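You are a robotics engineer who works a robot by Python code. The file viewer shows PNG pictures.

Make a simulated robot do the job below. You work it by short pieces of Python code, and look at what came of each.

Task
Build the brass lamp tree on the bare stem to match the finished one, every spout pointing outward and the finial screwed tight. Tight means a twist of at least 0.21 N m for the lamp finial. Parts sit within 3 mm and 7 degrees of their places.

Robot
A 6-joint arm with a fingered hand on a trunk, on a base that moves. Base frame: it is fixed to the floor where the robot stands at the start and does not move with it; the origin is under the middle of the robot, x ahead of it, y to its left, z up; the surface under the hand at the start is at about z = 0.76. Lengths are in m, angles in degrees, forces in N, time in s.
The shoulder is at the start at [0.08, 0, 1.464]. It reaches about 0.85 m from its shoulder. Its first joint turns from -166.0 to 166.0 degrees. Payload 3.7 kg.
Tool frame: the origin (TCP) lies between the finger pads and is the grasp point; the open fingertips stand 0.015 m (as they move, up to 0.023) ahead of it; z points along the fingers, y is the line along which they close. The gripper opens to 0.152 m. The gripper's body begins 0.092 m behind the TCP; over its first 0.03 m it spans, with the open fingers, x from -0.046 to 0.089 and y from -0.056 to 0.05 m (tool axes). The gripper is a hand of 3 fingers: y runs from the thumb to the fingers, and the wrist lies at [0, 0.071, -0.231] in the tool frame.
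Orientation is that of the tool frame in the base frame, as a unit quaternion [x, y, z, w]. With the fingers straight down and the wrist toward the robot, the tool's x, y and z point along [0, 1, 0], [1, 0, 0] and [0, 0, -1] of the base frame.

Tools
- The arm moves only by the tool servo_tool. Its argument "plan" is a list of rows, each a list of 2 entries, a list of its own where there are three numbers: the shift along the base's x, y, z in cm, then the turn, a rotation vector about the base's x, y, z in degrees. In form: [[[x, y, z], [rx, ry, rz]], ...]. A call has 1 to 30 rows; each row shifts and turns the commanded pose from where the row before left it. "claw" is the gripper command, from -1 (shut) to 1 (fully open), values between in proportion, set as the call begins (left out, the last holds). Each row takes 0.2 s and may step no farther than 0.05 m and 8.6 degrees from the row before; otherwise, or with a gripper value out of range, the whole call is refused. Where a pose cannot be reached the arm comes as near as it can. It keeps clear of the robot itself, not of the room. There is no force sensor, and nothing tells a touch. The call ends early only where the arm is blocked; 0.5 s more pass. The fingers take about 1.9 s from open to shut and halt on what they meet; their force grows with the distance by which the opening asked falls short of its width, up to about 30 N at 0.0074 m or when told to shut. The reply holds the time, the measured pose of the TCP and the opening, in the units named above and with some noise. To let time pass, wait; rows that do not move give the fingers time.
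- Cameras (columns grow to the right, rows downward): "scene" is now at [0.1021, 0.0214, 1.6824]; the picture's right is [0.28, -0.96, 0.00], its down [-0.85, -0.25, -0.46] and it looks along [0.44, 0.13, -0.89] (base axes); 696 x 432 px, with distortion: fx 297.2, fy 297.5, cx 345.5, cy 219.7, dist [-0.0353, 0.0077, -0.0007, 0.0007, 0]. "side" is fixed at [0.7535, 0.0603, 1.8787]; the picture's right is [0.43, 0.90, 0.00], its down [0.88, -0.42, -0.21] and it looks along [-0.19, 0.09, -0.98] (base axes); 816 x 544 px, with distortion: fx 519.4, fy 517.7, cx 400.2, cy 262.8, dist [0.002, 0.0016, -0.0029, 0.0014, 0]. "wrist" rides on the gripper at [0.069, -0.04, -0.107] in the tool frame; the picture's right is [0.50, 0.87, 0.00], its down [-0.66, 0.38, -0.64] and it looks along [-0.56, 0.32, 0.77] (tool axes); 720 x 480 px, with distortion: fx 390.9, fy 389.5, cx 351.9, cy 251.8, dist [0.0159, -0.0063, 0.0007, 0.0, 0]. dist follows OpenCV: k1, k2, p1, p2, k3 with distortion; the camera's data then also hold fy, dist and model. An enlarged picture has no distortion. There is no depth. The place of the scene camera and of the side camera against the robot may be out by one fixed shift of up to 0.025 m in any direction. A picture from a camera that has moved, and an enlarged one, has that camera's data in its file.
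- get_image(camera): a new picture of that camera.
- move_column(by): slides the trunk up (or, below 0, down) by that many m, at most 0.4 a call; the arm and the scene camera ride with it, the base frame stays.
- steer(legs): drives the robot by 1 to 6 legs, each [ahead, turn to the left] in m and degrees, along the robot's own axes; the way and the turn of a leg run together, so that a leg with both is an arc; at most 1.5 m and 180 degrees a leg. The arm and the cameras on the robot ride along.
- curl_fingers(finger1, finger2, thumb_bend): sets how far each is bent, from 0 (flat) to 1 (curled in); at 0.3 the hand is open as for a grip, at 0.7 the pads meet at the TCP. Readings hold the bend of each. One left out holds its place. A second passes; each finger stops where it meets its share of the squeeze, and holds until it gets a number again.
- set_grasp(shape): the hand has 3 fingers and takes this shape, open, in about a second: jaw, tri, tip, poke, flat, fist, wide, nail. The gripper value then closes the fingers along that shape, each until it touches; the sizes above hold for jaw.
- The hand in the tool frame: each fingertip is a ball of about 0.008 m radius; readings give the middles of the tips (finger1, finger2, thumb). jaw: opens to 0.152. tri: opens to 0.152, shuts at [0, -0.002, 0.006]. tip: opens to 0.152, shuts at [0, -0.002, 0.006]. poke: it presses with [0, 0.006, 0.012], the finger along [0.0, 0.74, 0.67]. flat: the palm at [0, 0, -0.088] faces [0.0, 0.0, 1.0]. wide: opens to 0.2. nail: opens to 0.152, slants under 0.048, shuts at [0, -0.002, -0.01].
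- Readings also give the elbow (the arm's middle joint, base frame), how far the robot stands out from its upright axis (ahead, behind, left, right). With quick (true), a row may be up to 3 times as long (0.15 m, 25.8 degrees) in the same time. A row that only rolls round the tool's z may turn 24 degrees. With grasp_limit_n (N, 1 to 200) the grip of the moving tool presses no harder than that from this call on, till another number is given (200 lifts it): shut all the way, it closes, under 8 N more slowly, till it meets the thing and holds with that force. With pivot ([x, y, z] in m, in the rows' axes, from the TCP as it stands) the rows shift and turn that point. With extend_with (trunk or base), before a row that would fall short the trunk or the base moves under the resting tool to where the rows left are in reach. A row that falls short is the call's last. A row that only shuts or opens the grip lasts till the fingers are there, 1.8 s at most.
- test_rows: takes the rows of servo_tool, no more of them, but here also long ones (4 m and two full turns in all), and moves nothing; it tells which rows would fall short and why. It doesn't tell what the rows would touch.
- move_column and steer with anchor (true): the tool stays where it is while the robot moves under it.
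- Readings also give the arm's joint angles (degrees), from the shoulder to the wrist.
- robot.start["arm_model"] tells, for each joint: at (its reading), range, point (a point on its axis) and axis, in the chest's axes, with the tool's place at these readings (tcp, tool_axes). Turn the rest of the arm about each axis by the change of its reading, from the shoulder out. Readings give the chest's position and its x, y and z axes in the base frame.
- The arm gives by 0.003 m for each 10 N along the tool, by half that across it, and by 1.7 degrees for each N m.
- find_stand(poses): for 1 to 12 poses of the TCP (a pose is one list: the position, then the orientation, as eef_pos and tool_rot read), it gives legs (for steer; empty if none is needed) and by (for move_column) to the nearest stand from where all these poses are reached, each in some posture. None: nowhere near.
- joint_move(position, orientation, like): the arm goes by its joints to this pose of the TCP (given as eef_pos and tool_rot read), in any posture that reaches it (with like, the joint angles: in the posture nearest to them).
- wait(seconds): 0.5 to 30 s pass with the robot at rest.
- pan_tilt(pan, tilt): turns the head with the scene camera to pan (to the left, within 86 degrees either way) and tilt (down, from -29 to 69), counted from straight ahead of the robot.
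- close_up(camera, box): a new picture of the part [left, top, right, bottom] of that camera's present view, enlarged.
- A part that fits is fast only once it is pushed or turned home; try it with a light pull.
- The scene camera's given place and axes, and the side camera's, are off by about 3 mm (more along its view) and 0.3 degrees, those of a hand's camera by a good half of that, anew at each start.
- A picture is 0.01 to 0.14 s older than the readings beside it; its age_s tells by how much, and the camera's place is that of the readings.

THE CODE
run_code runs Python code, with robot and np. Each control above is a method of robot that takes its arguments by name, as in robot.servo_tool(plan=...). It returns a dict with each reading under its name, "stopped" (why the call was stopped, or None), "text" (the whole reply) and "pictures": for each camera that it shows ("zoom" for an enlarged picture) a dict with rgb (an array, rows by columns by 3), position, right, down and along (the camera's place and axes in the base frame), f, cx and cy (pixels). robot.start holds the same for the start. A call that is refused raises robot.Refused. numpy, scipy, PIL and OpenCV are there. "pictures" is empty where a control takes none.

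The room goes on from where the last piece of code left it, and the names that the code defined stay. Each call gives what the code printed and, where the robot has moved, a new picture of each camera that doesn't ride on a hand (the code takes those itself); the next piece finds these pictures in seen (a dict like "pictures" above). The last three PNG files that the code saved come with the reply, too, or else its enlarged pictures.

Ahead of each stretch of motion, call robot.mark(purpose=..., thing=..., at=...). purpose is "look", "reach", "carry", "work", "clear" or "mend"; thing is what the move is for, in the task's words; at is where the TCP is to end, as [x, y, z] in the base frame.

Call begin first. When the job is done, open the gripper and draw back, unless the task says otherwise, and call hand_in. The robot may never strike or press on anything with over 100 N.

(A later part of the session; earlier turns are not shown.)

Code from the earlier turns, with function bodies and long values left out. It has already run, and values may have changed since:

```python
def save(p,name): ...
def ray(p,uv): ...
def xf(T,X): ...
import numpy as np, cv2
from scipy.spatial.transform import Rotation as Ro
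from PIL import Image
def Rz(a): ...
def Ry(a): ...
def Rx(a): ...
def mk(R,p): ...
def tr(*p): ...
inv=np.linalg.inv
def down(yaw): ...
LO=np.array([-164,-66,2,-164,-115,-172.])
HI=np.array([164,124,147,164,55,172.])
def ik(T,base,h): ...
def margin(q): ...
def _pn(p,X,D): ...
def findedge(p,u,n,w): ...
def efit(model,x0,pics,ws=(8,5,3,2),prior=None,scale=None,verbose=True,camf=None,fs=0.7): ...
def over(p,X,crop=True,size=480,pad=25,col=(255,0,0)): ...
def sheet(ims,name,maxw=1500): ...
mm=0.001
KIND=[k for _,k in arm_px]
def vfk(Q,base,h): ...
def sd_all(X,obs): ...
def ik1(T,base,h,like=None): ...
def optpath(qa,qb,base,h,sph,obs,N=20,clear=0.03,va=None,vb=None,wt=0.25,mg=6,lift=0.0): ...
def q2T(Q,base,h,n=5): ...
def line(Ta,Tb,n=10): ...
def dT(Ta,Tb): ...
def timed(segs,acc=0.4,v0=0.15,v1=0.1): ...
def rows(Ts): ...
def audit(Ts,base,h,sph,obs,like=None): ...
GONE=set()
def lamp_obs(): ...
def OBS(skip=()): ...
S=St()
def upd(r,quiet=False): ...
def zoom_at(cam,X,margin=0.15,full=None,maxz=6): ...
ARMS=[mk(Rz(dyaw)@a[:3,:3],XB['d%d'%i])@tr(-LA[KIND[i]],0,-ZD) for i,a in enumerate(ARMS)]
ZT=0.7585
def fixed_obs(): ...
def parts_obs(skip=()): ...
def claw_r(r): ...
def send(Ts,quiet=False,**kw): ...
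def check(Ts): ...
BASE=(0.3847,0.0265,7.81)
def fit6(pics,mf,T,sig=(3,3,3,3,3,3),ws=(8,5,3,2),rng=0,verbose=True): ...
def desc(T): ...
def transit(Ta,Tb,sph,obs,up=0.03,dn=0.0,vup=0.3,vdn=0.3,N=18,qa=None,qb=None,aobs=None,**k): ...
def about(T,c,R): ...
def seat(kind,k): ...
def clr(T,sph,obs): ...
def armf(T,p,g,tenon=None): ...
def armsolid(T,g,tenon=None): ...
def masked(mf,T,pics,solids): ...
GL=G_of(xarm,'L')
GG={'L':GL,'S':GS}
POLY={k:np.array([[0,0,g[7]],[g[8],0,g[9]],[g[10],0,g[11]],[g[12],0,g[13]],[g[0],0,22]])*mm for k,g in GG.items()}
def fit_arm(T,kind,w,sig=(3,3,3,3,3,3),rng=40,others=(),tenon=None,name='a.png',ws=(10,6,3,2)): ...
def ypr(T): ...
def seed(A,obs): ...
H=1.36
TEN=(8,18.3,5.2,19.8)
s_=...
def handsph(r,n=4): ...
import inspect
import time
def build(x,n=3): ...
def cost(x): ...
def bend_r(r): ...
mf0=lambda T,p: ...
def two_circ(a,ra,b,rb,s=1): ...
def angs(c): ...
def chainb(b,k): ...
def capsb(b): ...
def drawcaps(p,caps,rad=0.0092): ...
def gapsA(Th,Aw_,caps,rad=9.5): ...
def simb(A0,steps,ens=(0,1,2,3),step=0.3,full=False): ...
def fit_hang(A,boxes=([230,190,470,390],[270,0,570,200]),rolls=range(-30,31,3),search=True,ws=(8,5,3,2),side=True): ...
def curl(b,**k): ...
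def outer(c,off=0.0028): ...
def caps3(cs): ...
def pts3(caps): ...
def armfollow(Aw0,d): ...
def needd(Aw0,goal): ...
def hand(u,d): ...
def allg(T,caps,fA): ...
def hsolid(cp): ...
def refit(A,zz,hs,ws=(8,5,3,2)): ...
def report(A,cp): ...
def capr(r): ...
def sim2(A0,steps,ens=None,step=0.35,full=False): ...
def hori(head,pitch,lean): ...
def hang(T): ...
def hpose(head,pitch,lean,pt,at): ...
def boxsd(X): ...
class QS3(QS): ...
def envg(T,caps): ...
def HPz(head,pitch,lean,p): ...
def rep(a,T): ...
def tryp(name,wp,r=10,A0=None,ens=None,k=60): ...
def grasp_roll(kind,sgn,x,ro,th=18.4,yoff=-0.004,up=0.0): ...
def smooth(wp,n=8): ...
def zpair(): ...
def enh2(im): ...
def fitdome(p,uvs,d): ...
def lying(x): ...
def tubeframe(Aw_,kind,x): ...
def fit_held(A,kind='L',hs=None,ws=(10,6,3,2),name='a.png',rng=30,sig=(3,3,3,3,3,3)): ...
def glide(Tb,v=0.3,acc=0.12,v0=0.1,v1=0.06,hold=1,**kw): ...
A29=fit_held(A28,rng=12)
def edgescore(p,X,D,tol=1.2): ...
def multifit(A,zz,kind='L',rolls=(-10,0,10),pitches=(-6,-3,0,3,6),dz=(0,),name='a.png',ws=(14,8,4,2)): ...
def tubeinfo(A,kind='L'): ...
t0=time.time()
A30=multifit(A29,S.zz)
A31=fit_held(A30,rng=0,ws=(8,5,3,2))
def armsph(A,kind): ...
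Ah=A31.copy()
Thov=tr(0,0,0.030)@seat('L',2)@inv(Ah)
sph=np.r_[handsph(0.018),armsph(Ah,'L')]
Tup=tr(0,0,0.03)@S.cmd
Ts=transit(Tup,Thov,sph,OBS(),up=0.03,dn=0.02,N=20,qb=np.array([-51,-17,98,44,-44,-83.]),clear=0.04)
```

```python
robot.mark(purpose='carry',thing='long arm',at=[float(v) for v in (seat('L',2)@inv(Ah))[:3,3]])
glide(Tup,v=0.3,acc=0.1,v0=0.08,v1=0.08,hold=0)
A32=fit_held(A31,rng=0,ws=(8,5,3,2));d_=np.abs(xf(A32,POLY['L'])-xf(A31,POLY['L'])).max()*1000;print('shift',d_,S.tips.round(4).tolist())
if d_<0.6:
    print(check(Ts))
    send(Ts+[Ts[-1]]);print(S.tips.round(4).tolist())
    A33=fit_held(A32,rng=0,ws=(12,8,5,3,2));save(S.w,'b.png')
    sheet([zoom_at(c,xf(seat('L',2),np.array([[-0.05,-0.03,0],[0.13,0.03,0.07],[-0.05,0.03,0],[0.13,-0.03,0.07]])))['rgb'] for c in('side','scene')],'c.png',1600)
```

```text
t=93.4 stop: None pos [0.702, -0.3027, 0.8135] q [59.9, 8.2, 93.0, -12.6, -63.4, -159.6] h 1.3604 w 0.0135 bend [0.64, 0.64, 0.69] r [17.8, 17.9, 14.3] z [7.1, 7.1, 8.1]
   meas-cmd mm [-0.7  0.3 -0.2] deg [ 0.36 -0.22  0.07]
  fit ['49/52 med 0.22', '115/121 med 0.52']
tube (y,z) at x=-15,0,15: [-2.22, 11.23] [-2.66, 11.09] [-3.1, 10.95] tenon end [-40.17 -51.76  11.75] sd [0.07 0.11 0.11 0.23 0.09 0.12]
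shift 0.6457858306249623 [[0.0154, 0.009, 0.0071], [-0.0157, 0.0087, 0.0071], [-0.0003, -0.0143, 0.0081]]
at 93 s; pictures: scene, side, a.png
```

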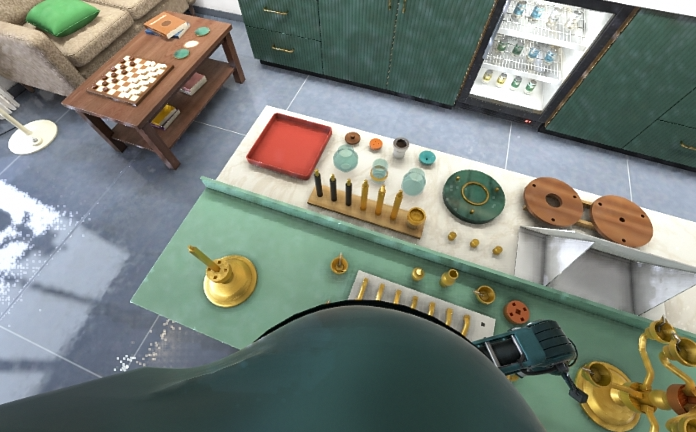

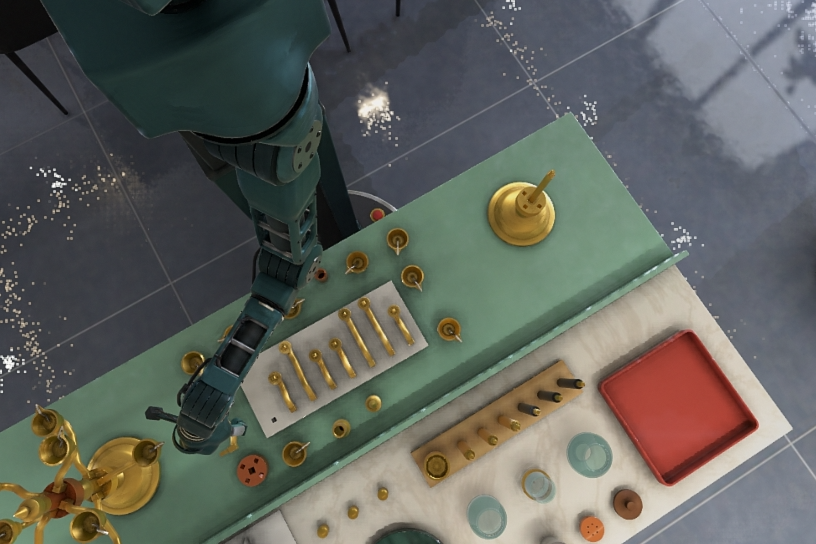

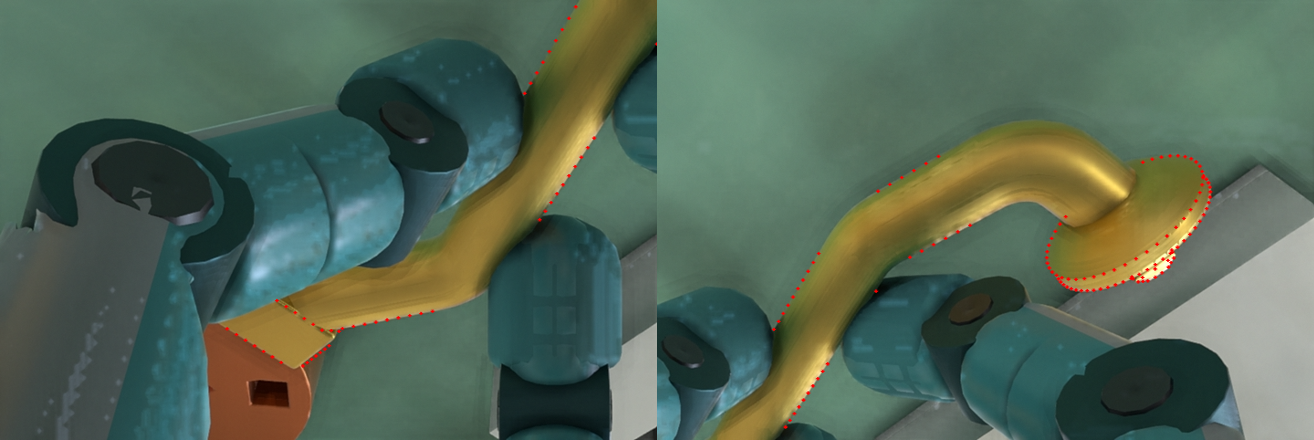

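```python
print(check(Ts))
send(Ts+[Ts[-1]]);print(S.tips.round(4).tolist())
A33=fit_held(A32,rng=0,ws=(12,8,5,3,2));save(S.w,'b.png')
sheet([zoom_at(c,xf(seat('L',2),np.array([[-0.05,-0.03,0],[0.13,0.03,0.07],[-0.05,0.03,0],[0.13,-0.03,0.07]])))['rgb'] for c in('side','scene')],'c.png',1600)
```

```text
test: every row is in reach
every row is in reach
t=98.5 stop: None pos [0.5026, 0.417, 0.909] q [-49.6, -18.7, 105.1, 41.0, -49.3, -76.9] h 1.3604 w 0.0072 bend [0.66, 0.67, 0.69] r [15.0, 14.7, 10.1] z [6.1, 6.2, 6.0]
   meas-cmd mm [-0.2  1.9  0.2] deg [0.2  0.11 0.  ]
[[0.0127, 0.0079, 0.0061], [-0.0125, 0.0078, 0.0062], [-0.0005, -0.0101, 0.006]]
  fit ['5/45 med 0.75', '20/114 med 0.63']
tube (y,z) at x=-15,0,15: [-3.75, 7.96] [-4.54, 6.93] [-5.34, 5.9] tenon end [-43.28 -52.54   8.01] sd [0.41 1.76 1.01 0.49 0.69 1.14]
at 99 s; pictures: scene, side, a.png, b.png, c.png
```

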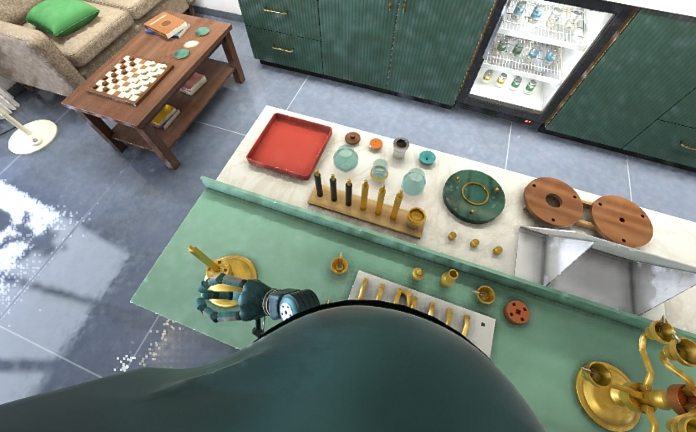

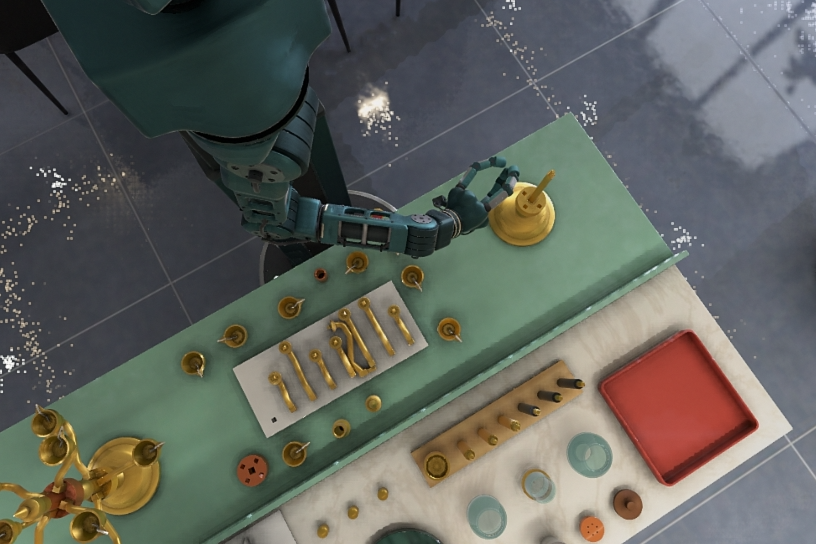

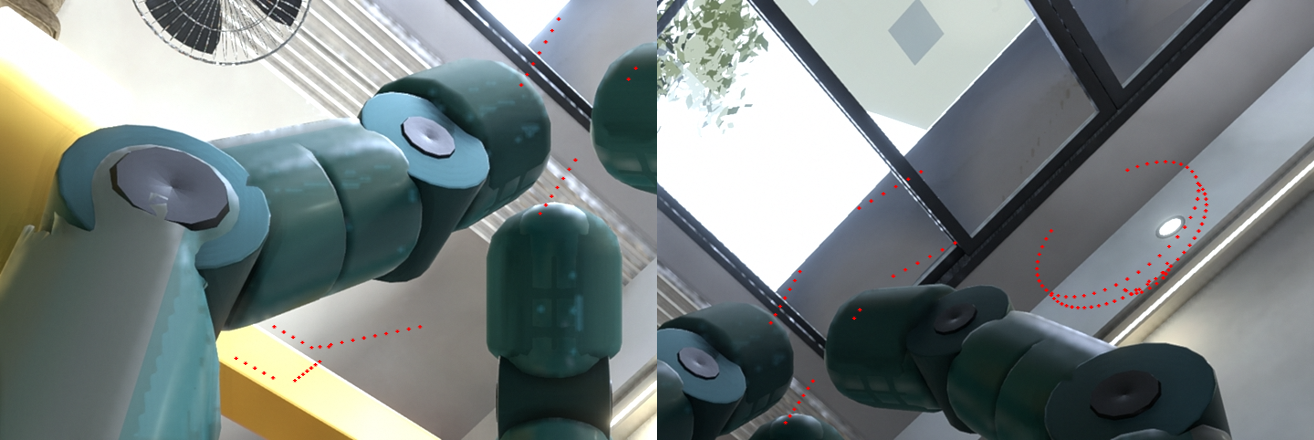

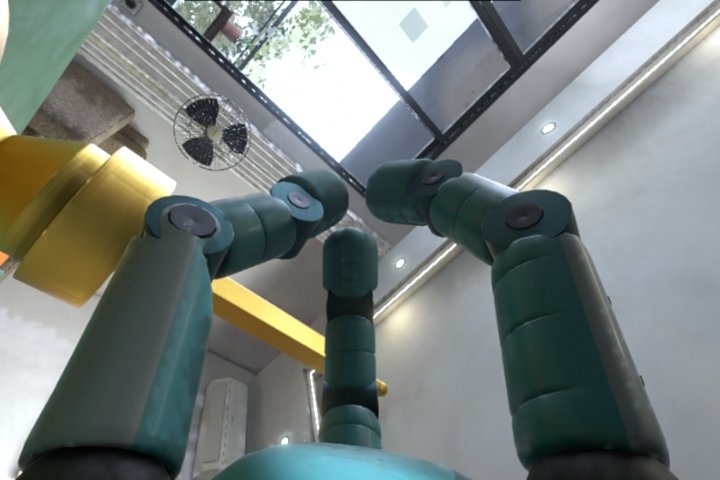

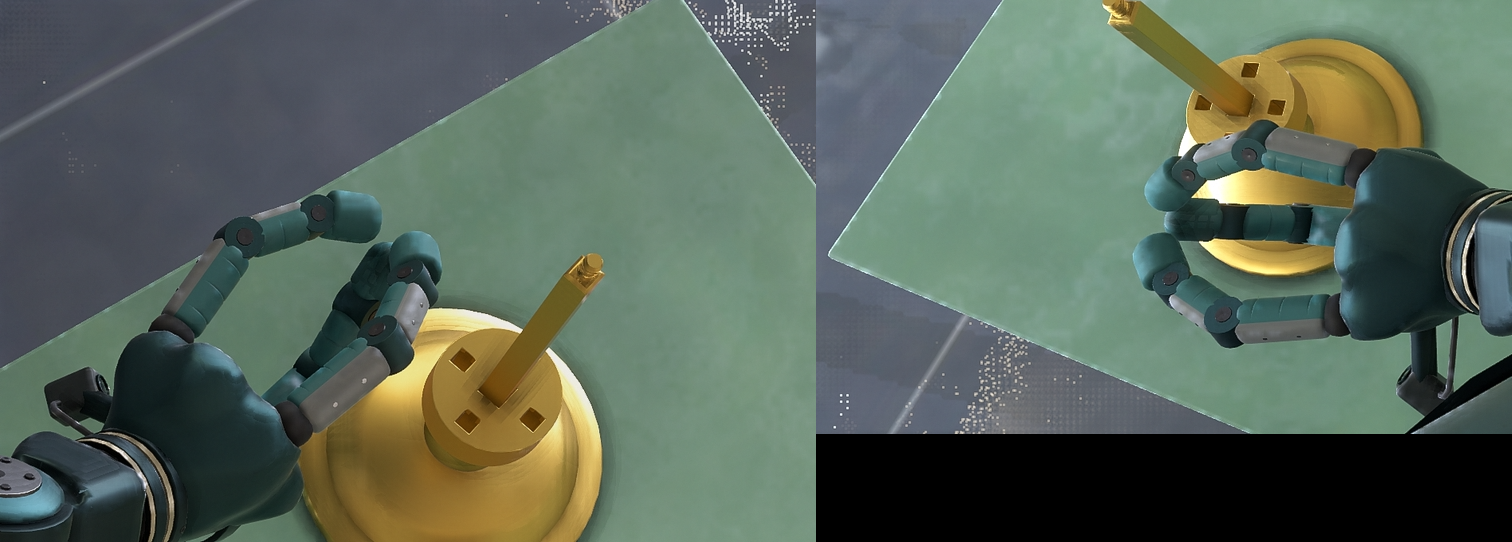

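```python
zs_=zoom_at('side',np.array([[0.61,-0.07,0.79],[0.76,0.03,0.82],[0.61,0.03,0.79],[0.76,-0.07,0.82]]));save(zs_,'a.png')
zs3=zoom_at('side',np.array([[0.5,-0.33,0.78],[0.83,0.2,0.82],[0.5,0.2,0.79],[0.83,-0.33,0.82]]),margin=0.03);save(zs3,'b.png')
zc_=zoom_at('scene',np.array([[0.61,-0.07,0.79],[0.76,0.03,0.82],[0.61,0.03,0.79],[0.76,-0.07,0.82]]));save(zc_,'c.png')
print([ (a[:3,3]*1000).round(1).tolist() for a in ARMS])
```

```text
[[718.7, 101.1, 784.3], [721.7, 55.3, 784.6], [724.9, 9.5, 784.6], [727.9, -36.7, 784.3], [730.9, -82.3, 784.3], [734.0, -128.2, 784.3], [737.1, -174.0, 784.5], [740.1, -219.9, 784.5]]
at 99 s; pictures: a.png, b.png, c.png
```

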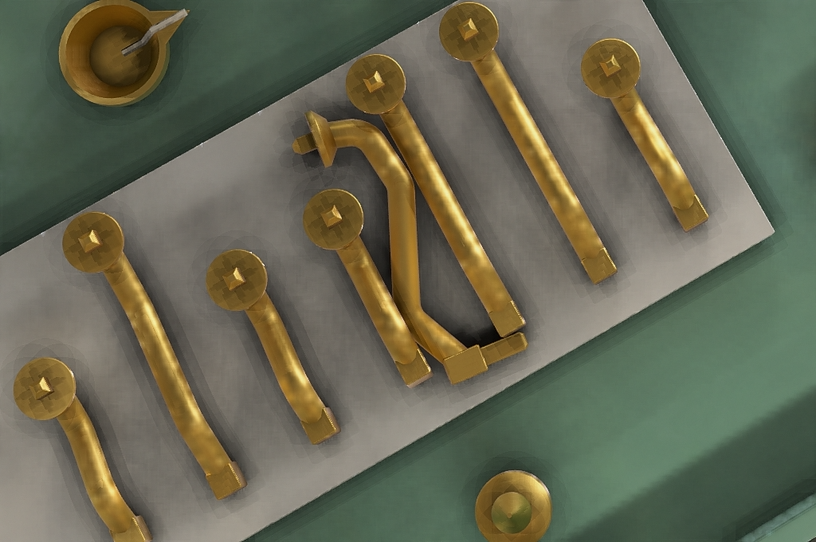

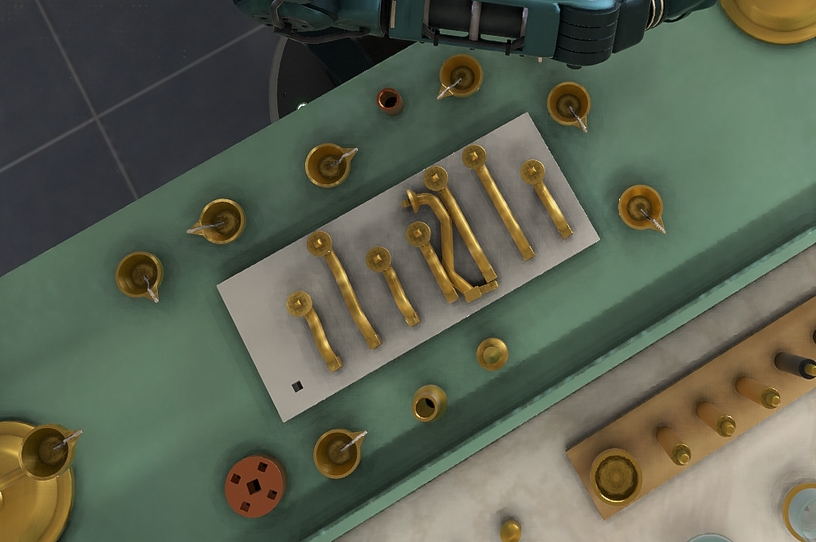

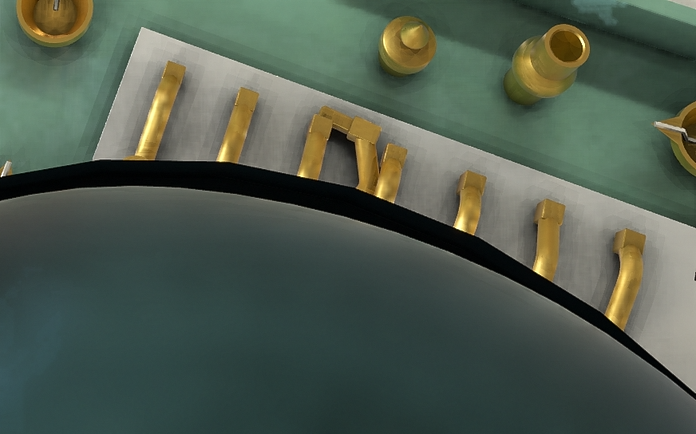

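```python
p=zs_
def onz(p,uv,z):
    o,d=ray(p,uv);return o+d*(z-o[2])/d[2]
ZR=0.7845
hp_=onz(p,(405,305),ZR+0.009);lb=onz(p,(400,185),ZR+0.009);pg=onz(p,(293,147),ZR+0.013);te=onz(p,(525,342),ZR+0.005);print(hp_,lb,pg,te)
A0=mk(Rz(-176)@Rx(-84),[0.745,-0.005,ZR+0.005])
Al=seed(A0,[(p,(28.7,0,23.6),(405,305)),(p,(82.7,0,5.6),(402,185)),(p,(115,0,43.6),(293,147)),(p,(0,0,-19.8),(525,342)),(p,(0,0,17),(446,370))])
print(ypr(Al),desc(Al))
def lying2(x,sg=-1,z0=ZR):
    R=Rz(x[2])@Ry(-1.8)@Rx(sg*84.1);return mk(R,[x[0]*mm,x[1]*mm,z0+0.0059])
sol_=[armsolid(ARMS[j],GG[KIND[j]]) for j in (1,2,3,4)]
x0=np.r_[Al[:2,3]*1000,ypr(Al)[0]]
for it in range(2):
    mf=masked(mf0,lying2(x0),[p],sol_+[armsolid(lying2(x0),GL,TEN)]);x0,sd=efit(lambda x,q:mf(lying2(x),q),x0,[p],ws=(8,5,3,2),prior=[3,3,3])
print(x0,sd);Al=lying2(x0);ims=[mf(Al,p)[0]];AN={}
for j in (1,2,3,4):
    m0=lambda T,q:armf(T,q,GG[KIND[j]]);mfj=masked(m0,ARMS[j],[p],[armsolid(ARMS[j],GG[KIND[j]])])
    AN[j],sd=fit6([p],mfj,ARMS[j],sig=(2,2,0.1,1.5,0.3,3),ws=(8,5,3,2),verbose=False);print(j,desc(AN[j]),'was',desc(ARMS[j]));ims.append(mfj(AN[j],p)[0])
Image.fromarray(over(p,np.concatenate(ims),crop=False,size=800)).save('a.png')
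print('in arm2 frame',(xf(inv(AN[2])@Al,np.r_[POLY['L'],[[0,0,-0.0198],[0,0,0.017],[.115,0,.0436]]])*1000).round(1).tolist())
print('arm3 in arm2 frame',(xf(inv(AN[2])@AN[3],POLY['S'])*1000).round(1).tolist())
```

```text
[ 0.7002 -0.0279  0.7935] [ 0.6521 -0.0083  0.7935] [ 0.617  -0.0435  0.7975] [0.7371 0.0123 0.7895]
seed res 4.9
[178.2  15.7 -69.1] p [735.33  -4.09 835.08] yaw 178.15 tilt(x,y) [ -7.28 -53.31]
  fit ['342/349 med 0.36']
  fit ['348/355 med 0.36']
[734.7915  -7.1644 176.6739] [0.0499 0.0679 0.0435]
1 p [721.62  55.43 784.64] yaw -176.14 tilt(x,y) [-0.39  0.03] was p [721.75  55.26 784.64] yaw -176.15 tilt(x,y) [-0.43 -0.03]
2 p [724.97   9.68 784.65] yaw -175.91 tilt(x,y) [-0.31 -0.03] was p [724.91   9.5  784.65] yaw -175.98 tilt(x,y) [-0.3  -0.02]
3 p [726.09 -36.21 784.29] yaw -176.81 tilt(x,y) [-1.27  2.03] was p [727.87 -36.74 784.32] yaw -176.18 tilt(x,y) [-1.05 -0.07]
4 p [730.99 -82.26 784.26] yaw -176.40 tilt(x,y) [-0.97 -0.38] was p [730.93 -82.32 784.26] yaw -176.19 tilt(x,y) [-0.92 -0.06]
in arm2 frame [[-7.6, 25.4, 6.5], [22.8, 37.1, 9.2], [74.0, 12.4, 9.3], [97.7, 14.3, 10.7], [108.0, 24.4, 12.2], [-11.1, -2.0, 3.7], [-6.5, 34.3, 7.5], [110.8, 45.7, 14.5]]
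arm3 in arm2 frame [[2.3, 45.5, 7.8], [21.0, 44.7, 22.6], [52.6, 44.8, 4.8], [65.8, 44.5, 8.2], [72.6, 43.9, 20.6]]
at 99 s; pictures: a.png
```

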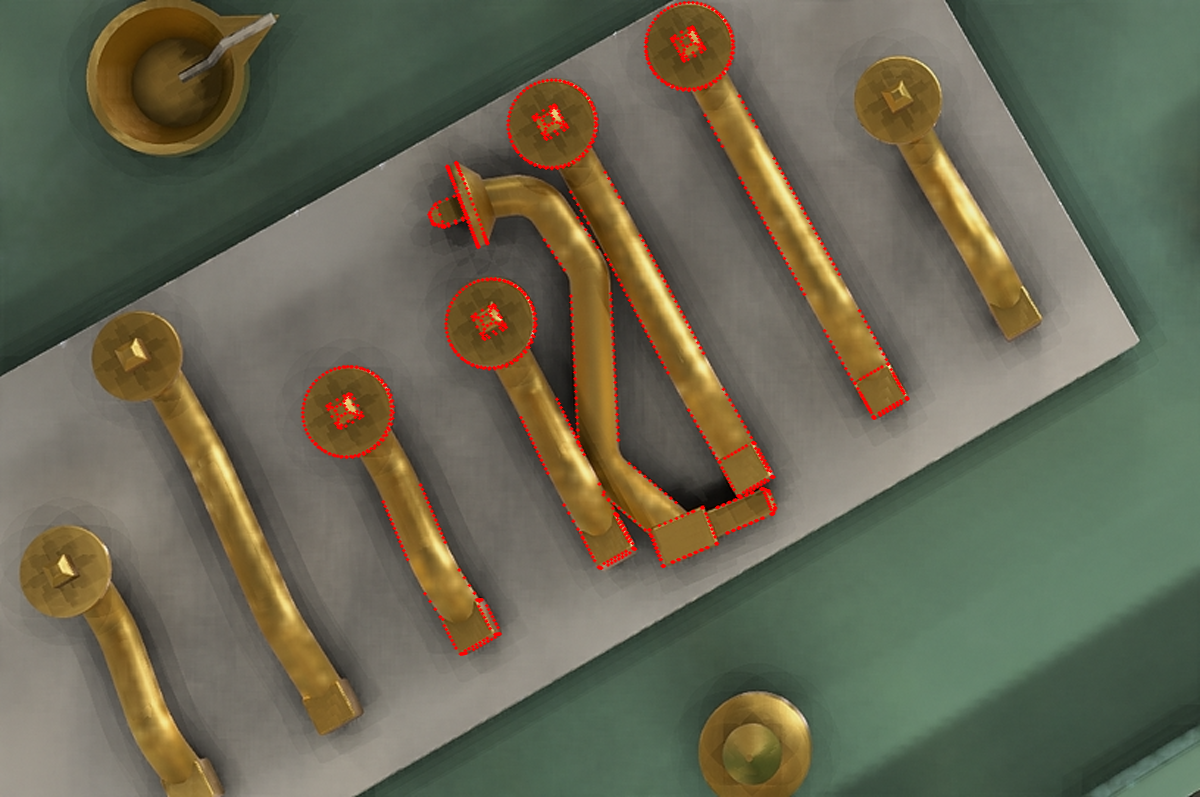

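```python
for j in (1,2,3,4): ARMS[j]=mk(AN[j][:3,:3],np.r_[AN[j][:2,3],ARMS[j][2,3]]) if j==3 else ARMS[j]
ALY=Al.copy()
def lie_obs(T,n='ly'):
    Pp=xf(T,POLY['L']);return [(n+'t%d'%j,'k',Pp[j],Pp[j+1],0.0059) for j in range(4)]+[(n+'d','k',xf(T,[.115,0,.031])[0],xf(T,[.115,0,.032])[0],0.013),(n+'b','k',xf(T,[0,0,.012])[0],xf(T,[0,0,-.016])[0],0.0065)]
EXTRA=lie_obs(ALY)
def OBS(skip=()): return [o for o in fixed_obs()+parts_obs(skip)+lamp_obs()+EXTRA if o[0] not in skip]
def gr(kind,sgn,x,th,ro=0,y=-0.0045,z=0.005):
    Pp=POLY[kind];zz=np.interp(x,Pp[:,0],Pp[:,2]);R=Ry(th)@down(90 if sgn>0 else -90)@Rx(-ro)
    return mk(R,np.array([x,0,zz])-R@np.array([0,y,z]))
def mg(T,h,base=None):
    s=ik(T,base or BASE,h)[0];s=[q for q in s if q[4]<0] or s
    return int(max(margin(q) for q in s)) if s else -99
for h in (1.36,1.41,1.46):
  print('h',h)
  for sgn in (1,-1):
    for ro in (-8,0,8):
        G=gr('L',sgn,0.047,18.4,ro)
        print(' ',sgn,ro,'pick',[min(mg(ARMS[j]@G,h),mg(tr(0,0,.04)@ARMS[j]@G,h)) for j in(1,2,5)],'seat',[min(mg(seat('L',k)@G,h),mg(tr(0,0,.04)@seat('L',k)@G,h)) for k in range(4)])
```

```text
h 1.36
  1 -8 pick [0, -8, -20] seat [-99, 18, 22, -22]
  1 0 pick [9, 0, -15] seat [-99, 16, 19, -20]
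  1 8 pick [15, 8, -9] seat [-11, 16, 15, -16]
  -1 -8 pick [0, 12, 21] seat [25, -99, -31, 20]
  -1 0 pick [9, 16, 20] seat [21, -99, -29, 21]
  -1 8 pick [15, 14, 21] seat [18, -99, -25, 23]
h 1.41
  1 -8 pick [7, -1, -12] seat [-99, 25, 24, -16]
  1 0 pick [17, 7, -7] seat [-99, 20, 19, -13]
  1 8 pick [26, 17, 0] seat [-99, -99, 14, -9]
  -1 -8 pick [7, 18, 32] seat [31, -99, -22, 29]
  -1 0 pick [16, 27, 31] seat [29, -99, -21, 29]
  -1 8 pick [26, 25, 32] seat [27, -99, -17, 32]
h 1.46
  1 -8 pick [14, 6, -3] seat [-99, -99, 26, -9]
  1 0 pick [24, 15, 1] seat [-99, -99, 19, -5]
  1 8 pick [36, 25, 8] seat [-99, -99, 13, 0]
  -1 -8 pick [14, 25, 44] seat [39, -99, -12, 39]
  -1 0 pick [24, 37, 43] seat [35, -99, -11, 39]
  -1 8 pick [36, 37, 43] seat [-99, -99, -8, 41]
at 99 s; pictures: none, as the robot has not moved
```

```python
def fing_clear(T,r,obs,rad=9.5):
    X=xf(T,pts3(capr(r)));d=sd_all(X,obs).reshape(3,-1,len(obs)).min(1)*1000-rad
    return [(round(float(v.min()),1),obs[v.argmin()][0]) for v in d]
RACK=('rack','b',mk(Rz(3.87),[0.6746,-0.063,ZR-0.0132]),np.array([0.080,0.1895,0.0132]))
def lowest(T,r): return ((xf(T,np.array([c[0] for c in capr(r)]))[:,2]-0.0095-ZR)*1000).round(1)
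for j,sgn in ((1,1),(5,1),(5,-1),(2,-1)):
    o=[o for o in OBS(skip=('a%d'%j,'rack'))]
    for x,th,ro in ((0.046,18.4,0),(0.046,18.4,8),(0.046,18.4,-8),(0.038,18.4,0)):
        T=ARMS[j]@gr('L',sgn,x,th,ro,y=-0.0042);print(j,sgn,x,ro,fing_clear(T,20,o),lowest(T,20),clr(T,handsph(0.02)[30:],o))
for k,sgn in ((1,1),(2,1),(0,-1),(3,-1)):
    for x in (0.046,0.038):
        T=seat('L',k)@gr('L',sgn,x,18.4,0);print(k,x,fing_clear(T,20,OBS()),fing_clear(T,30,OBS()),clr(T,handsph(0.02)[30:],OBS()))
```

```text
1 1 0.046 0 [(12.7, 'a2t0'), (3.7, 'a2d'), (2.4, 'a0p')] [11.1 -1.   5.7] (np.float64(56.7), 'a2p')
1 1 0.046 8 [(14.0, 'a2t0'), (8.4, 'a2d'), (-0.3, 'a0d')] [13.1  1.   3.3] (np.float64(58.0), 'a0p')
1 1 0.046 -8 [(11.1, 'a2t0'), (-0.9, 'a2d'), (6.0, 'a0d')] [ 9.2 -2.9  8.1] (np.float64(50.7), 'a2p')
1 1 0.038 0 [(14.9, 'a2t0'), (9.9, 'a2d'), (9.7, 'a0d')] [13.8  1.7  8.4] (np.float64(60.6), 'a2p')
5 1 0.046 0 [(12.1, 'a6t0'), (4.4, 'a6d'), (2.3, 'a4p')] [10.9 -1.1  5.5] (np.float64(62.3), 'a6p')
5 1 0.046 8 [(14.3, 'a6t0'), (6.2, 'a6d'), (-0.5, 'a4d')] [12.9  0.9  3.2] (np.float64(57.6), 'a4p')
5 1 0.046 -8 [(9.8, 'a6t0'), (2.6, 'a6d'), (5.8, 'a4d')] [ 8.9 -3.1  7.9] (np.float64(55.6), 'a6p')
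5 1 0.038 0 [(13.4, 'a6t0'), (0.0, 'a6d'), (9.5, 'a4d')] [13.6  1.6  8.2] (np.float64(62.4), 'a6p')
5 -1 0.046 0 [(4.6, 'a4d'), (12.3, 'a4t0'), (2.3, 'a6p')] [-1.1 10.9  5.5] (np.float64(62.4), 'a4p')
5 -1 0.046 8 [(6.4, 'a4d'), (14.4, 'a4t1'), (-0.4, 'a6d')] [ 0.9 12.9  3.2] (np.float64(57.5), 'a6p')
5 -1 0.046 -8 [(2.8, 'a4d'), (9.9, 'a4t0'), (5.8, 'a6d')] [-3.1  8.9  7.9] (np.float64(55.7), 'a4p')
5 -1 0.038 0 [(0.2, 'a4d'), (13.5, 'a4t0'), (9.6, 'a6d')] [ 1.6 13.6  8.2] (np.float64(62.5), 'a4p')
2 -1 0.046 0 [(4.2, 'a1d'), (12.8, 'a1t0'), (-5.9, 'lyt1')] [-0.8 11.2  5.8] (np.float64(57.3), 'a1p')
2 -1 0.046 8 [(8.8, 'a1d'), (14.1, 'a1t0'), (-6.7, 'lyt1')] [ 1.2 13.2  3.5] (np.float64(57.1), 'a3p')
2 -1 0.046 -8 [(-0.5, 'a1d'), (11.2, 'a1t0'), (-4.5, 'lyt1')] [-2.8  9.2  8.2] (np.float64(51.3), 'a1p')
2 -1 0.038 0 [(10.4, 'a1d'), (15.0, 'a1t0'), (-1.5, 'lyt1')] [ 1.9 13.9  8.5] (np.float64(61.2), 'a1p')
1 0.046 [(19.3, 'hubB'), (45.9, 'hubB'), (31.6, 'hubB')] [(18.1, 'hubB'), (54.7, 'hubB'), (34.8, 'hubB')] (np.float64(28.5), 'stem')
1 0.038 [(17.0, 'hubB'), (38.7, 'hubB'), (25.8, 'hubB')] [(17.8, 'hubB'), (47.3, 'hubB'), (29.3, 'hubB')] (np.float64(25.1), 'stud')
2 0.046 [(19.3, 'hubB'), (45.9, 'hubB'), (31.6, 'hubB')] [(18.1, 'hubB'), (54.7, 'hubB'), (34.8, 'hubB')] (np.float64(28.5), 'stem')
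2 0.038 [(17.0, 'hubB'), (38.7, 'hubB'), (25.8, 'hubB')] [(17.8, 'hubB'), (47.3, 'hubB'), (29.3, 'hubB')] (np.float64(25.1), 'stud')
0 0.046 [(45.9, 'hubB'), (19.3, 'hubB'), (31.6, 'hubB')] [(54.7, 'hubB'), (18.1, 'hubB'), (34.8, 'hubB')] (np.float64(47.2), 'stem')
0 0.038 [(38.7, 'hubB'), (17.0, 'hubB'), (25.8, 'hubB')] [(47.3, 'hubB'), (17.8, 'hubB'), (29.3, 'hubB')] (np.float64(39.2), 'stem')
3 0.046 [(45.9, 'hubB'), (19.3, 'hubB'), (31.6, 'hubB')] [(54.7, 'hubB'), (18.1, 'hubB'), (34.8, 'hubB')] (np.float64(47.2), 'stem')
3 0.038 [(38.7, 'hubB'), (17.0, 'hubB'), (25.8, 'hubB')] [(47.3, 'hubB'), (17.8, 'hubB'), (29.3, 'hubB')] (np.float64(39.2), 'stem')
at 99 s; pictures: none, as the robot has not moved
```

```python
def transit(Ta,Tb,sph,obs,up=0.03,dn=0.0,vup=0.3,vdn=0.3,N=18,qa=None,qb=None,aobs=None,v=0.93,acc=0.25,**k):
    uv=np.array([0,0,up]) if np.isscalar(up) else np.array(up);dv=np.array([0,0,dn]) if np.isscalar(dn) else np.array(dn)
    T1=tr(uv)@Ta;T2=tr(dv)@Tb;nu=np.linalg.norm(uv);nd=np.linalg.norm(dv)
    qa=ik1(T1,BASE,H,S.q if qa is None else qa);qb=ik1(T2,BASE,H,qb)
    Q=optpath(qa,qb,BASE,H,sph,obs,N=N,va=uv/nu if nu else None,vb=-dv/nd if nd else None,**k)
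    mid=q2T(Q,BASE,H);mid[0]=T1;mid[-1]=T2
    segs=([(line(Ta,T1),vup)] if nu else [])+[(mid,v)]+([(line(T2,Tb),vdn)] if nd else [])
    Ts=timed(segs,acc=acc);S.Q=audit(Ts,BASE,H,sph,aobs or obs,S.q);return Ts
def go(Ts,hold=1,**kw):
    """send a path of any length, in calls of at most 30 rows"""
    Ts=list(Ts)+[Ts[-1]]*hold
    while len(Ts)>31:
        r=send(Ts[:31],quiet=True,**kw);kw={};Ts=Ts[30:]
        if r['stopped']: return r
    return send(Ts,**kw)
def column(by,**kw):
    global H
    r=robot.move_column(by=by,**kw);upd(r);H=round(H+by,4)
    if not kw.get('anchor'): S.cmd=tr(0,0,by)@S.cmd
    print('H',H,S.h,dT(S.cmd,S.T)[0].round(4));return r
def mark(purpose,thing,T): robot.mark(purpose=purpose,thing=thing,at=[round(float(v),4) for v in T[:3,3]])
G1=gr('L',1,0.044,17.5,3,y=-0.0048,z=0.0053);Tg=ARMS[1]@G1
print(fing_clear(Tg,20,OBS(skip=('a1','rack'))),lowest(Tg,20))
mark('reach','long arm',Tg)
column(0.05)
Thv=tr(0,0,0.028)@Tg
Ts=transit(S.cmd,Thv,handsph(0.02),OBS(),up=0,dn=0.02,clear=0.035)
print(S.Q[[0,-1]].round(0),[ (T[:3,3]*1000).round(0).tolist() for T in Ts[::3]])
```

```text
[(13.2, 'a2t0'), (7.4, 'a2d'), (3.9, 'a0d')] [12.6  1.   5.8]
t=99.7 stop: None pos [0.5025, 0.4156, 0.958] q [-49.6, -18.7, 105.3, 40.7, -49.4, -76.6] h 1.4113 w 0.0072 bend [0.66, 0.67, 0.69] r [15.0, 14.7, 10.1] z [6.1, 6.2, 6.0]
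H 1.41 1.4113 [-0.0003  0.0005 -0.0008]
rows 30 margin 6 q4min 106 q2min -25 maxdq 6 tilt 90 zmax 0.959 {'a1t1': '14@30', 'a1t0': '15@30', 'a0p': '20@30', 'a0d': '20@30', 'a2p': '23@30'}
[[-50. -19. 106.  41. -49. -76.]
 [ 28. -24. 116.  41. -93.  62.]] [[503.0, 415.0, 959.0], [518.0, 395.0, 946.0], [545.0, 356.0, 925.0], [573.0, 314.0, 907.0], [601.0, 267.0, 893.0], [629.0, 217.0, 885.0], [652.0, 165.0, 881.0], [668.0, 114.0, 881.0], [676.0, 71.0, 878.0], [677.0, 49.0, 863.0], [676.0, 48.0, 836.0]]
at 100 s; pictures: scene, side
```

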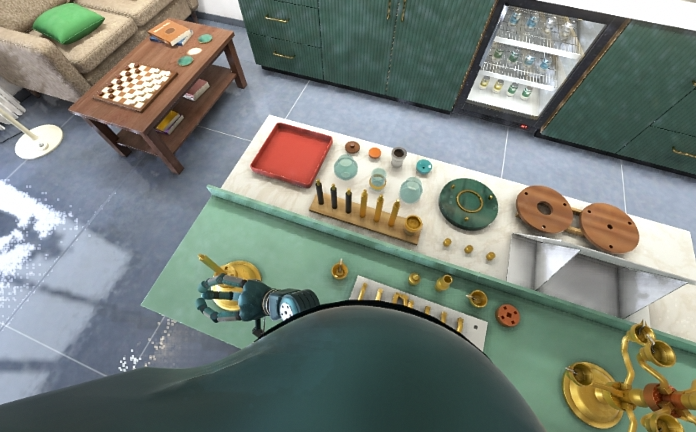

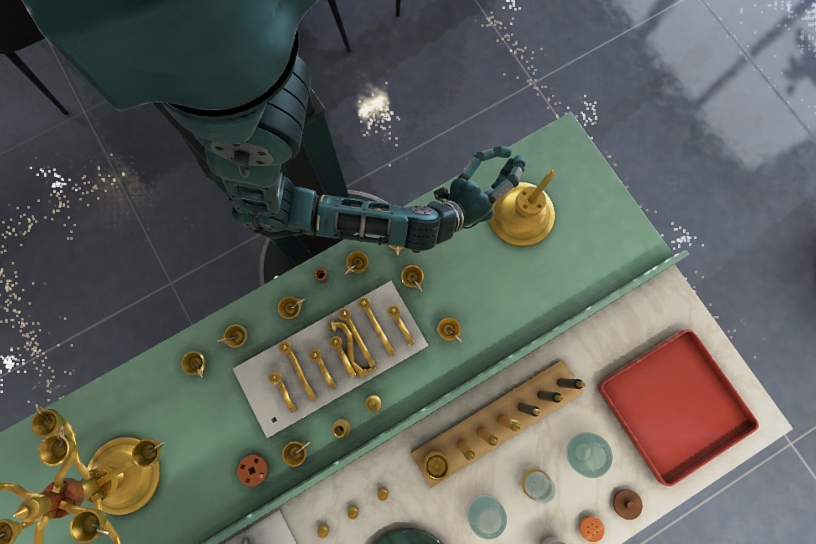

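```python
t=check(Ts)
if 'every row' in t:
    go(Ts,claw=claw_r(0.020),grasp_limit_n=15);print(S.tips.round(4).tolist())
    Ti=inv(S.cmd);oth=[armsolid(Ti@ARMS[j],GG[KIND[j]]) for j in(0,2)]
    w=robot.get_image(camera='wrist')['pictures']['wrist'];save(w,'b.png')
    A,sd=fit_arm(Ti@ARMS[1],'L',w,sig=(3,3,3,1,1,1),others=oth);print(desc(S.cmd@A),desc(ARMS[1]),sd.round(2))
```

```text
test: would fall short: row 8, 9, 10, 11, 12, 13, 14, 15, 16, 17, 18, 19, 20, 21, 22, 23, 24, 25, 26, 27, 28, 29 (row 8: the arm would meet the robot's body; short by 0.01 m and 4.0 degrees; the last pose is in reach with the trunk moved by 0.05 m; with extend_with the robot looks for a place from which the rows are in reach)
at 100 s; pictures: scene, side
```

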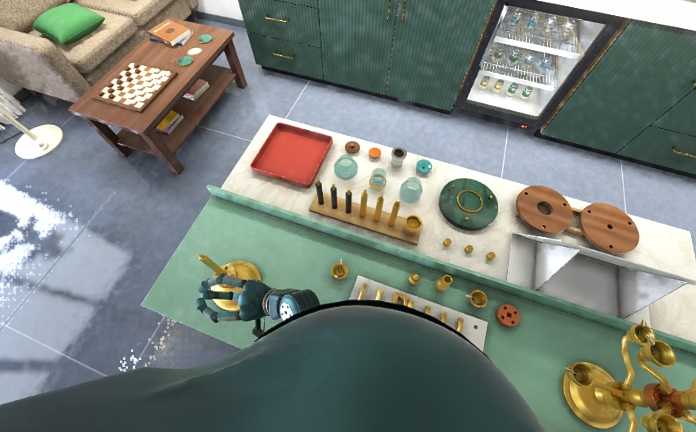

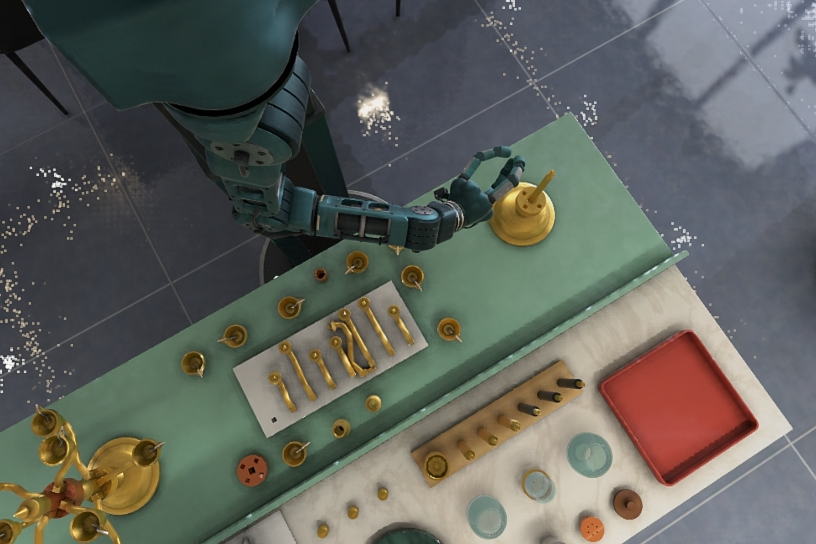

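```python
print(S.Q[6:10].round(1))
import re
def firstfail(Qs):
    Pp,R=vfk(np.array(Qs),BASE,H)[:2];Ts_=[S.cmd]+[mk(r,p) for r,p in zip(R,Pp)]
    t=robot.test_rows(plan=rows(Ts_))['text'].split('\n')[0]
    m=re.search(r'fall short: row (\d+)',t);return (int(m.group(1)) if m else None),t
res_={}
for q1 in (-60,-45,-30,-15,0,15,30,45,60):
    a=np.array([q1,-8,100,0,-70,0.]);pre=[S.q+(a-S.q)*t for t in np.linspace(0,1,9)[1:]]
    pre[0][1]=-15;pre[1][1]=-12
    sweep=[np.array([q1,q2,100,0,-70,0.]) for q2 in np.arange(-10,-42,-1.5)]
    i,t=firstfail(pre+sweep);res_[q1]=None if i is None else (sweep[i-1-8][1] if i>8 else 'pre%d'%i);print(q1,res_[q1],t[t.find('('):][:70])
```

```text
[[-34.9 -21.8 111.5  36.6 -76.7 -51. ]
 [-31.8 -22.2 112.7  36.  -81.7 -45.5]
 [-28.7 -22.6 113.9  35.3 -86.3 -39.9]
 [-25.6 -23.  115.   34.8 -90.6 -34.3]]
-60 None h
-45 -26.5 (row 20: the arm would meet the robot's body; short by 0.008 m and 1.0
-30 -23.5 (row 18: the arm would meet the robot's body; short by 0.013 m and 1.0
-15 -22.0 (row 17: the arm would meet the robot's body; short by 0.003 m and 0.0
0 -23.5 (row 18: the arm would meet the robot's body; short by 0.008 m and 1.0
15 -22.0 (row 17: the arm would meet the robot's body; short by 0.003 m and 0.0
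30 -23.5 (row 18: the arm would meet the robot's body; short by 0.015 m and 1.0
45 -26.5 (row 20: the arm would meet the robot's body; short by 0.009 m and 1.0
60 -41.5 (row 30: the arm would meet the robot's body; short by 0.003 m and 0.0
at 100 s; pictures: scene, side
```

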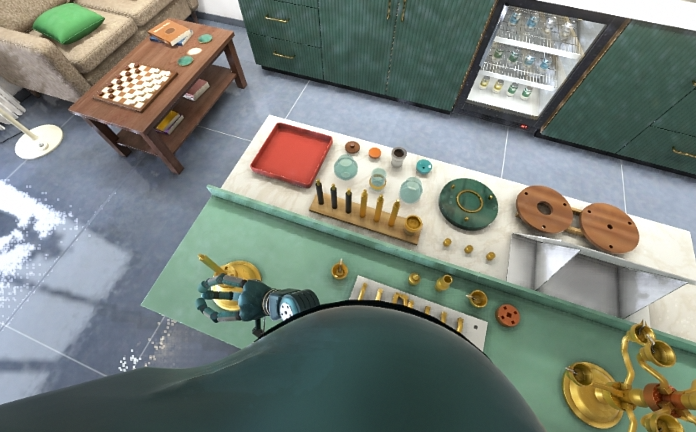

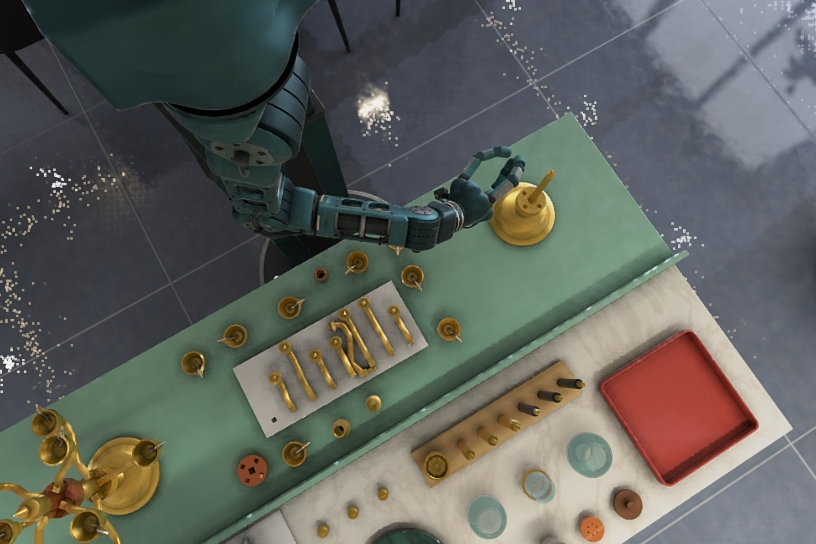

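```python
def q2min(q1): return np.interp(np.abs(q1),[0,30,45,60,75],[-21,-21.3,-25,-38,-50])
def margin(q): return min(np.min(np.minimum(q-LO,HI-q)),3*(q[1]-q2min(q[0])))
import linecache
s_=inspect.getsource(optpath).replace("np.maximum(min(-14,qa[1],qb[1])-Qi[:,1:2],0)","np.maximum(min(-14,qa[1],qb[1])-Qi[:,1:2],0)+3*np.maximum(q2min(Qi[:,0:1])+2.5-Qi[:,1:2],0)")
exec(s_)
def mg(T,h,base=None):
    s,D=ik(T,base or BASE,h);s=[q for q in s if q[4]<0] or s
    return int(min(max(margin(q) for q in s),(0.604-D)*1000)) if s else -99
def mg2(T,h,up=0.04,base=None): return min(mg(T,h,base),mg(tr(0,0,up)@T,h,base))
for h in (1.41,1.44,1.475):
  print('h',h)
  for sgn in (1,-1):
    for ro in (-5,3,10):
        G=gr('L',sgn,0.044,17.5,ro)
        print(' ',sgn,ro,'pick',[mg2(ARMS[j]@G,h) for j in(1,2,5)],'seat',[mg2(seat('L',k)@G,h) for k in range(4)])
```

```text
Traceback (most recent call last):
  File "code167", line 4, in <module>
    s_=inspect.getsource(optpath).replace("np.maximum(min(-14,qa[1],qb[1])-Qi[:,1:2],0)","np.maximum(min(-14,qa[1],qb[1])-Qi[:,1:2],0)+3*np.maximum(q2min(Qi[:,0:1])+2.5-Qi[:,1:2],0)")
       ~~~~~~~~~~~~~~~~~^^^^^^^^^
OSError: could not get source code
at 100 s; pictures: none, as the robot has not moved
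```

```python
s_=open('lib3.py').read();s_=s_[s_.index('def optpath'):s_.index('def q2T')]
s_=s_.replace("np.maximum(min(-14,qa[1],qb[1])-Qi[:,1:2],0)","np.maximum(min(-14,qa[1],qb[1])-Qi[:,1:2],0)+3*np.maximum(q2min(Qi[:,0:1])+2.5-Qi[:,1:2],0)")
exec(s_)
def mg(T,h,base=None):
    s,D=ik(T,base or BASE,h);s=[q for q in s if q[4]<0] or s
    return int(min(max(margin(q) for q in s),(0.604-D)*1000)) if s else -99
def mg2(T,h,up=0.04,base=None): return min(mg(T,h,base),mg(tr(0,0,up)@T,h,base))
for h in (1.41,1.44,1.475):
  print('h',h)
  for sgn in (1,-1):
    for ro in (-5,3,10):
        G=gr('L',sgn,0.044,17.5,ro)
        print(' ',sgn,ro,'pick',[mg2(ARMS[j]@G,h) for j in(1,2,5)],'seat',[mg2(seat('L',k)@G,h) for k in range(4)])
```

```text
h 1.41
  1 -5 pick [5, 1, -10] seat [-99, 8, 22, -15]
  1 3 pick [-9, 10, -5] seat [-99, 2, 18, -12]
  1 10 pick [-16, -3, 0] seat [-99, -99, 15, -8]
  -1 -5 pick [0, -10, 2] seat [30, -99, -22, 29]
  -1 3 pick [-9, -16, 17] seat [27, -99, -20, 30]
  -1 10 pick [-16, -17, 32] seat [25, -99, -16, 32]
h 1.44
  1 -5 pick [7, 6, -5] seat [-99, -99, 23, -11]
  1 3 pick [-8, 12, 0] seat [-99, -99, 18, -7]
  1 10 pick [-14, -2, 6] seat [-99, -99, 14, -3]
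  -1 -5 pick [2, -7, 4] seat [33, -99, -16, 35]
  -1 3 pick [-8, -14, 18] seat [22, -99, -14, 36]
  -1 10 pick [-14, -16, 39] seat [9, -99, -11, 38]
h 1.475
  1 -5 pick [11, 11, 0] seat [-99, -99, 24, -5]
  1 3 pick [-4, 16, 6] seat [-99, -99, 18, -1]
  1 10 pick [-10, 0, 12] seat [-99, -99, 13, 2]
  -1 -5 pick [6, -3, 8] seat [12, -99, -9, 42]
  -1 3 pick [-4, -10, 22] seat [1, -99, -8, 43]
  -1 10 pick [-10, -12, 43] seat [-99, -99, -4, 42]
at 100 s; pictures: none, as the robot has not moved
```

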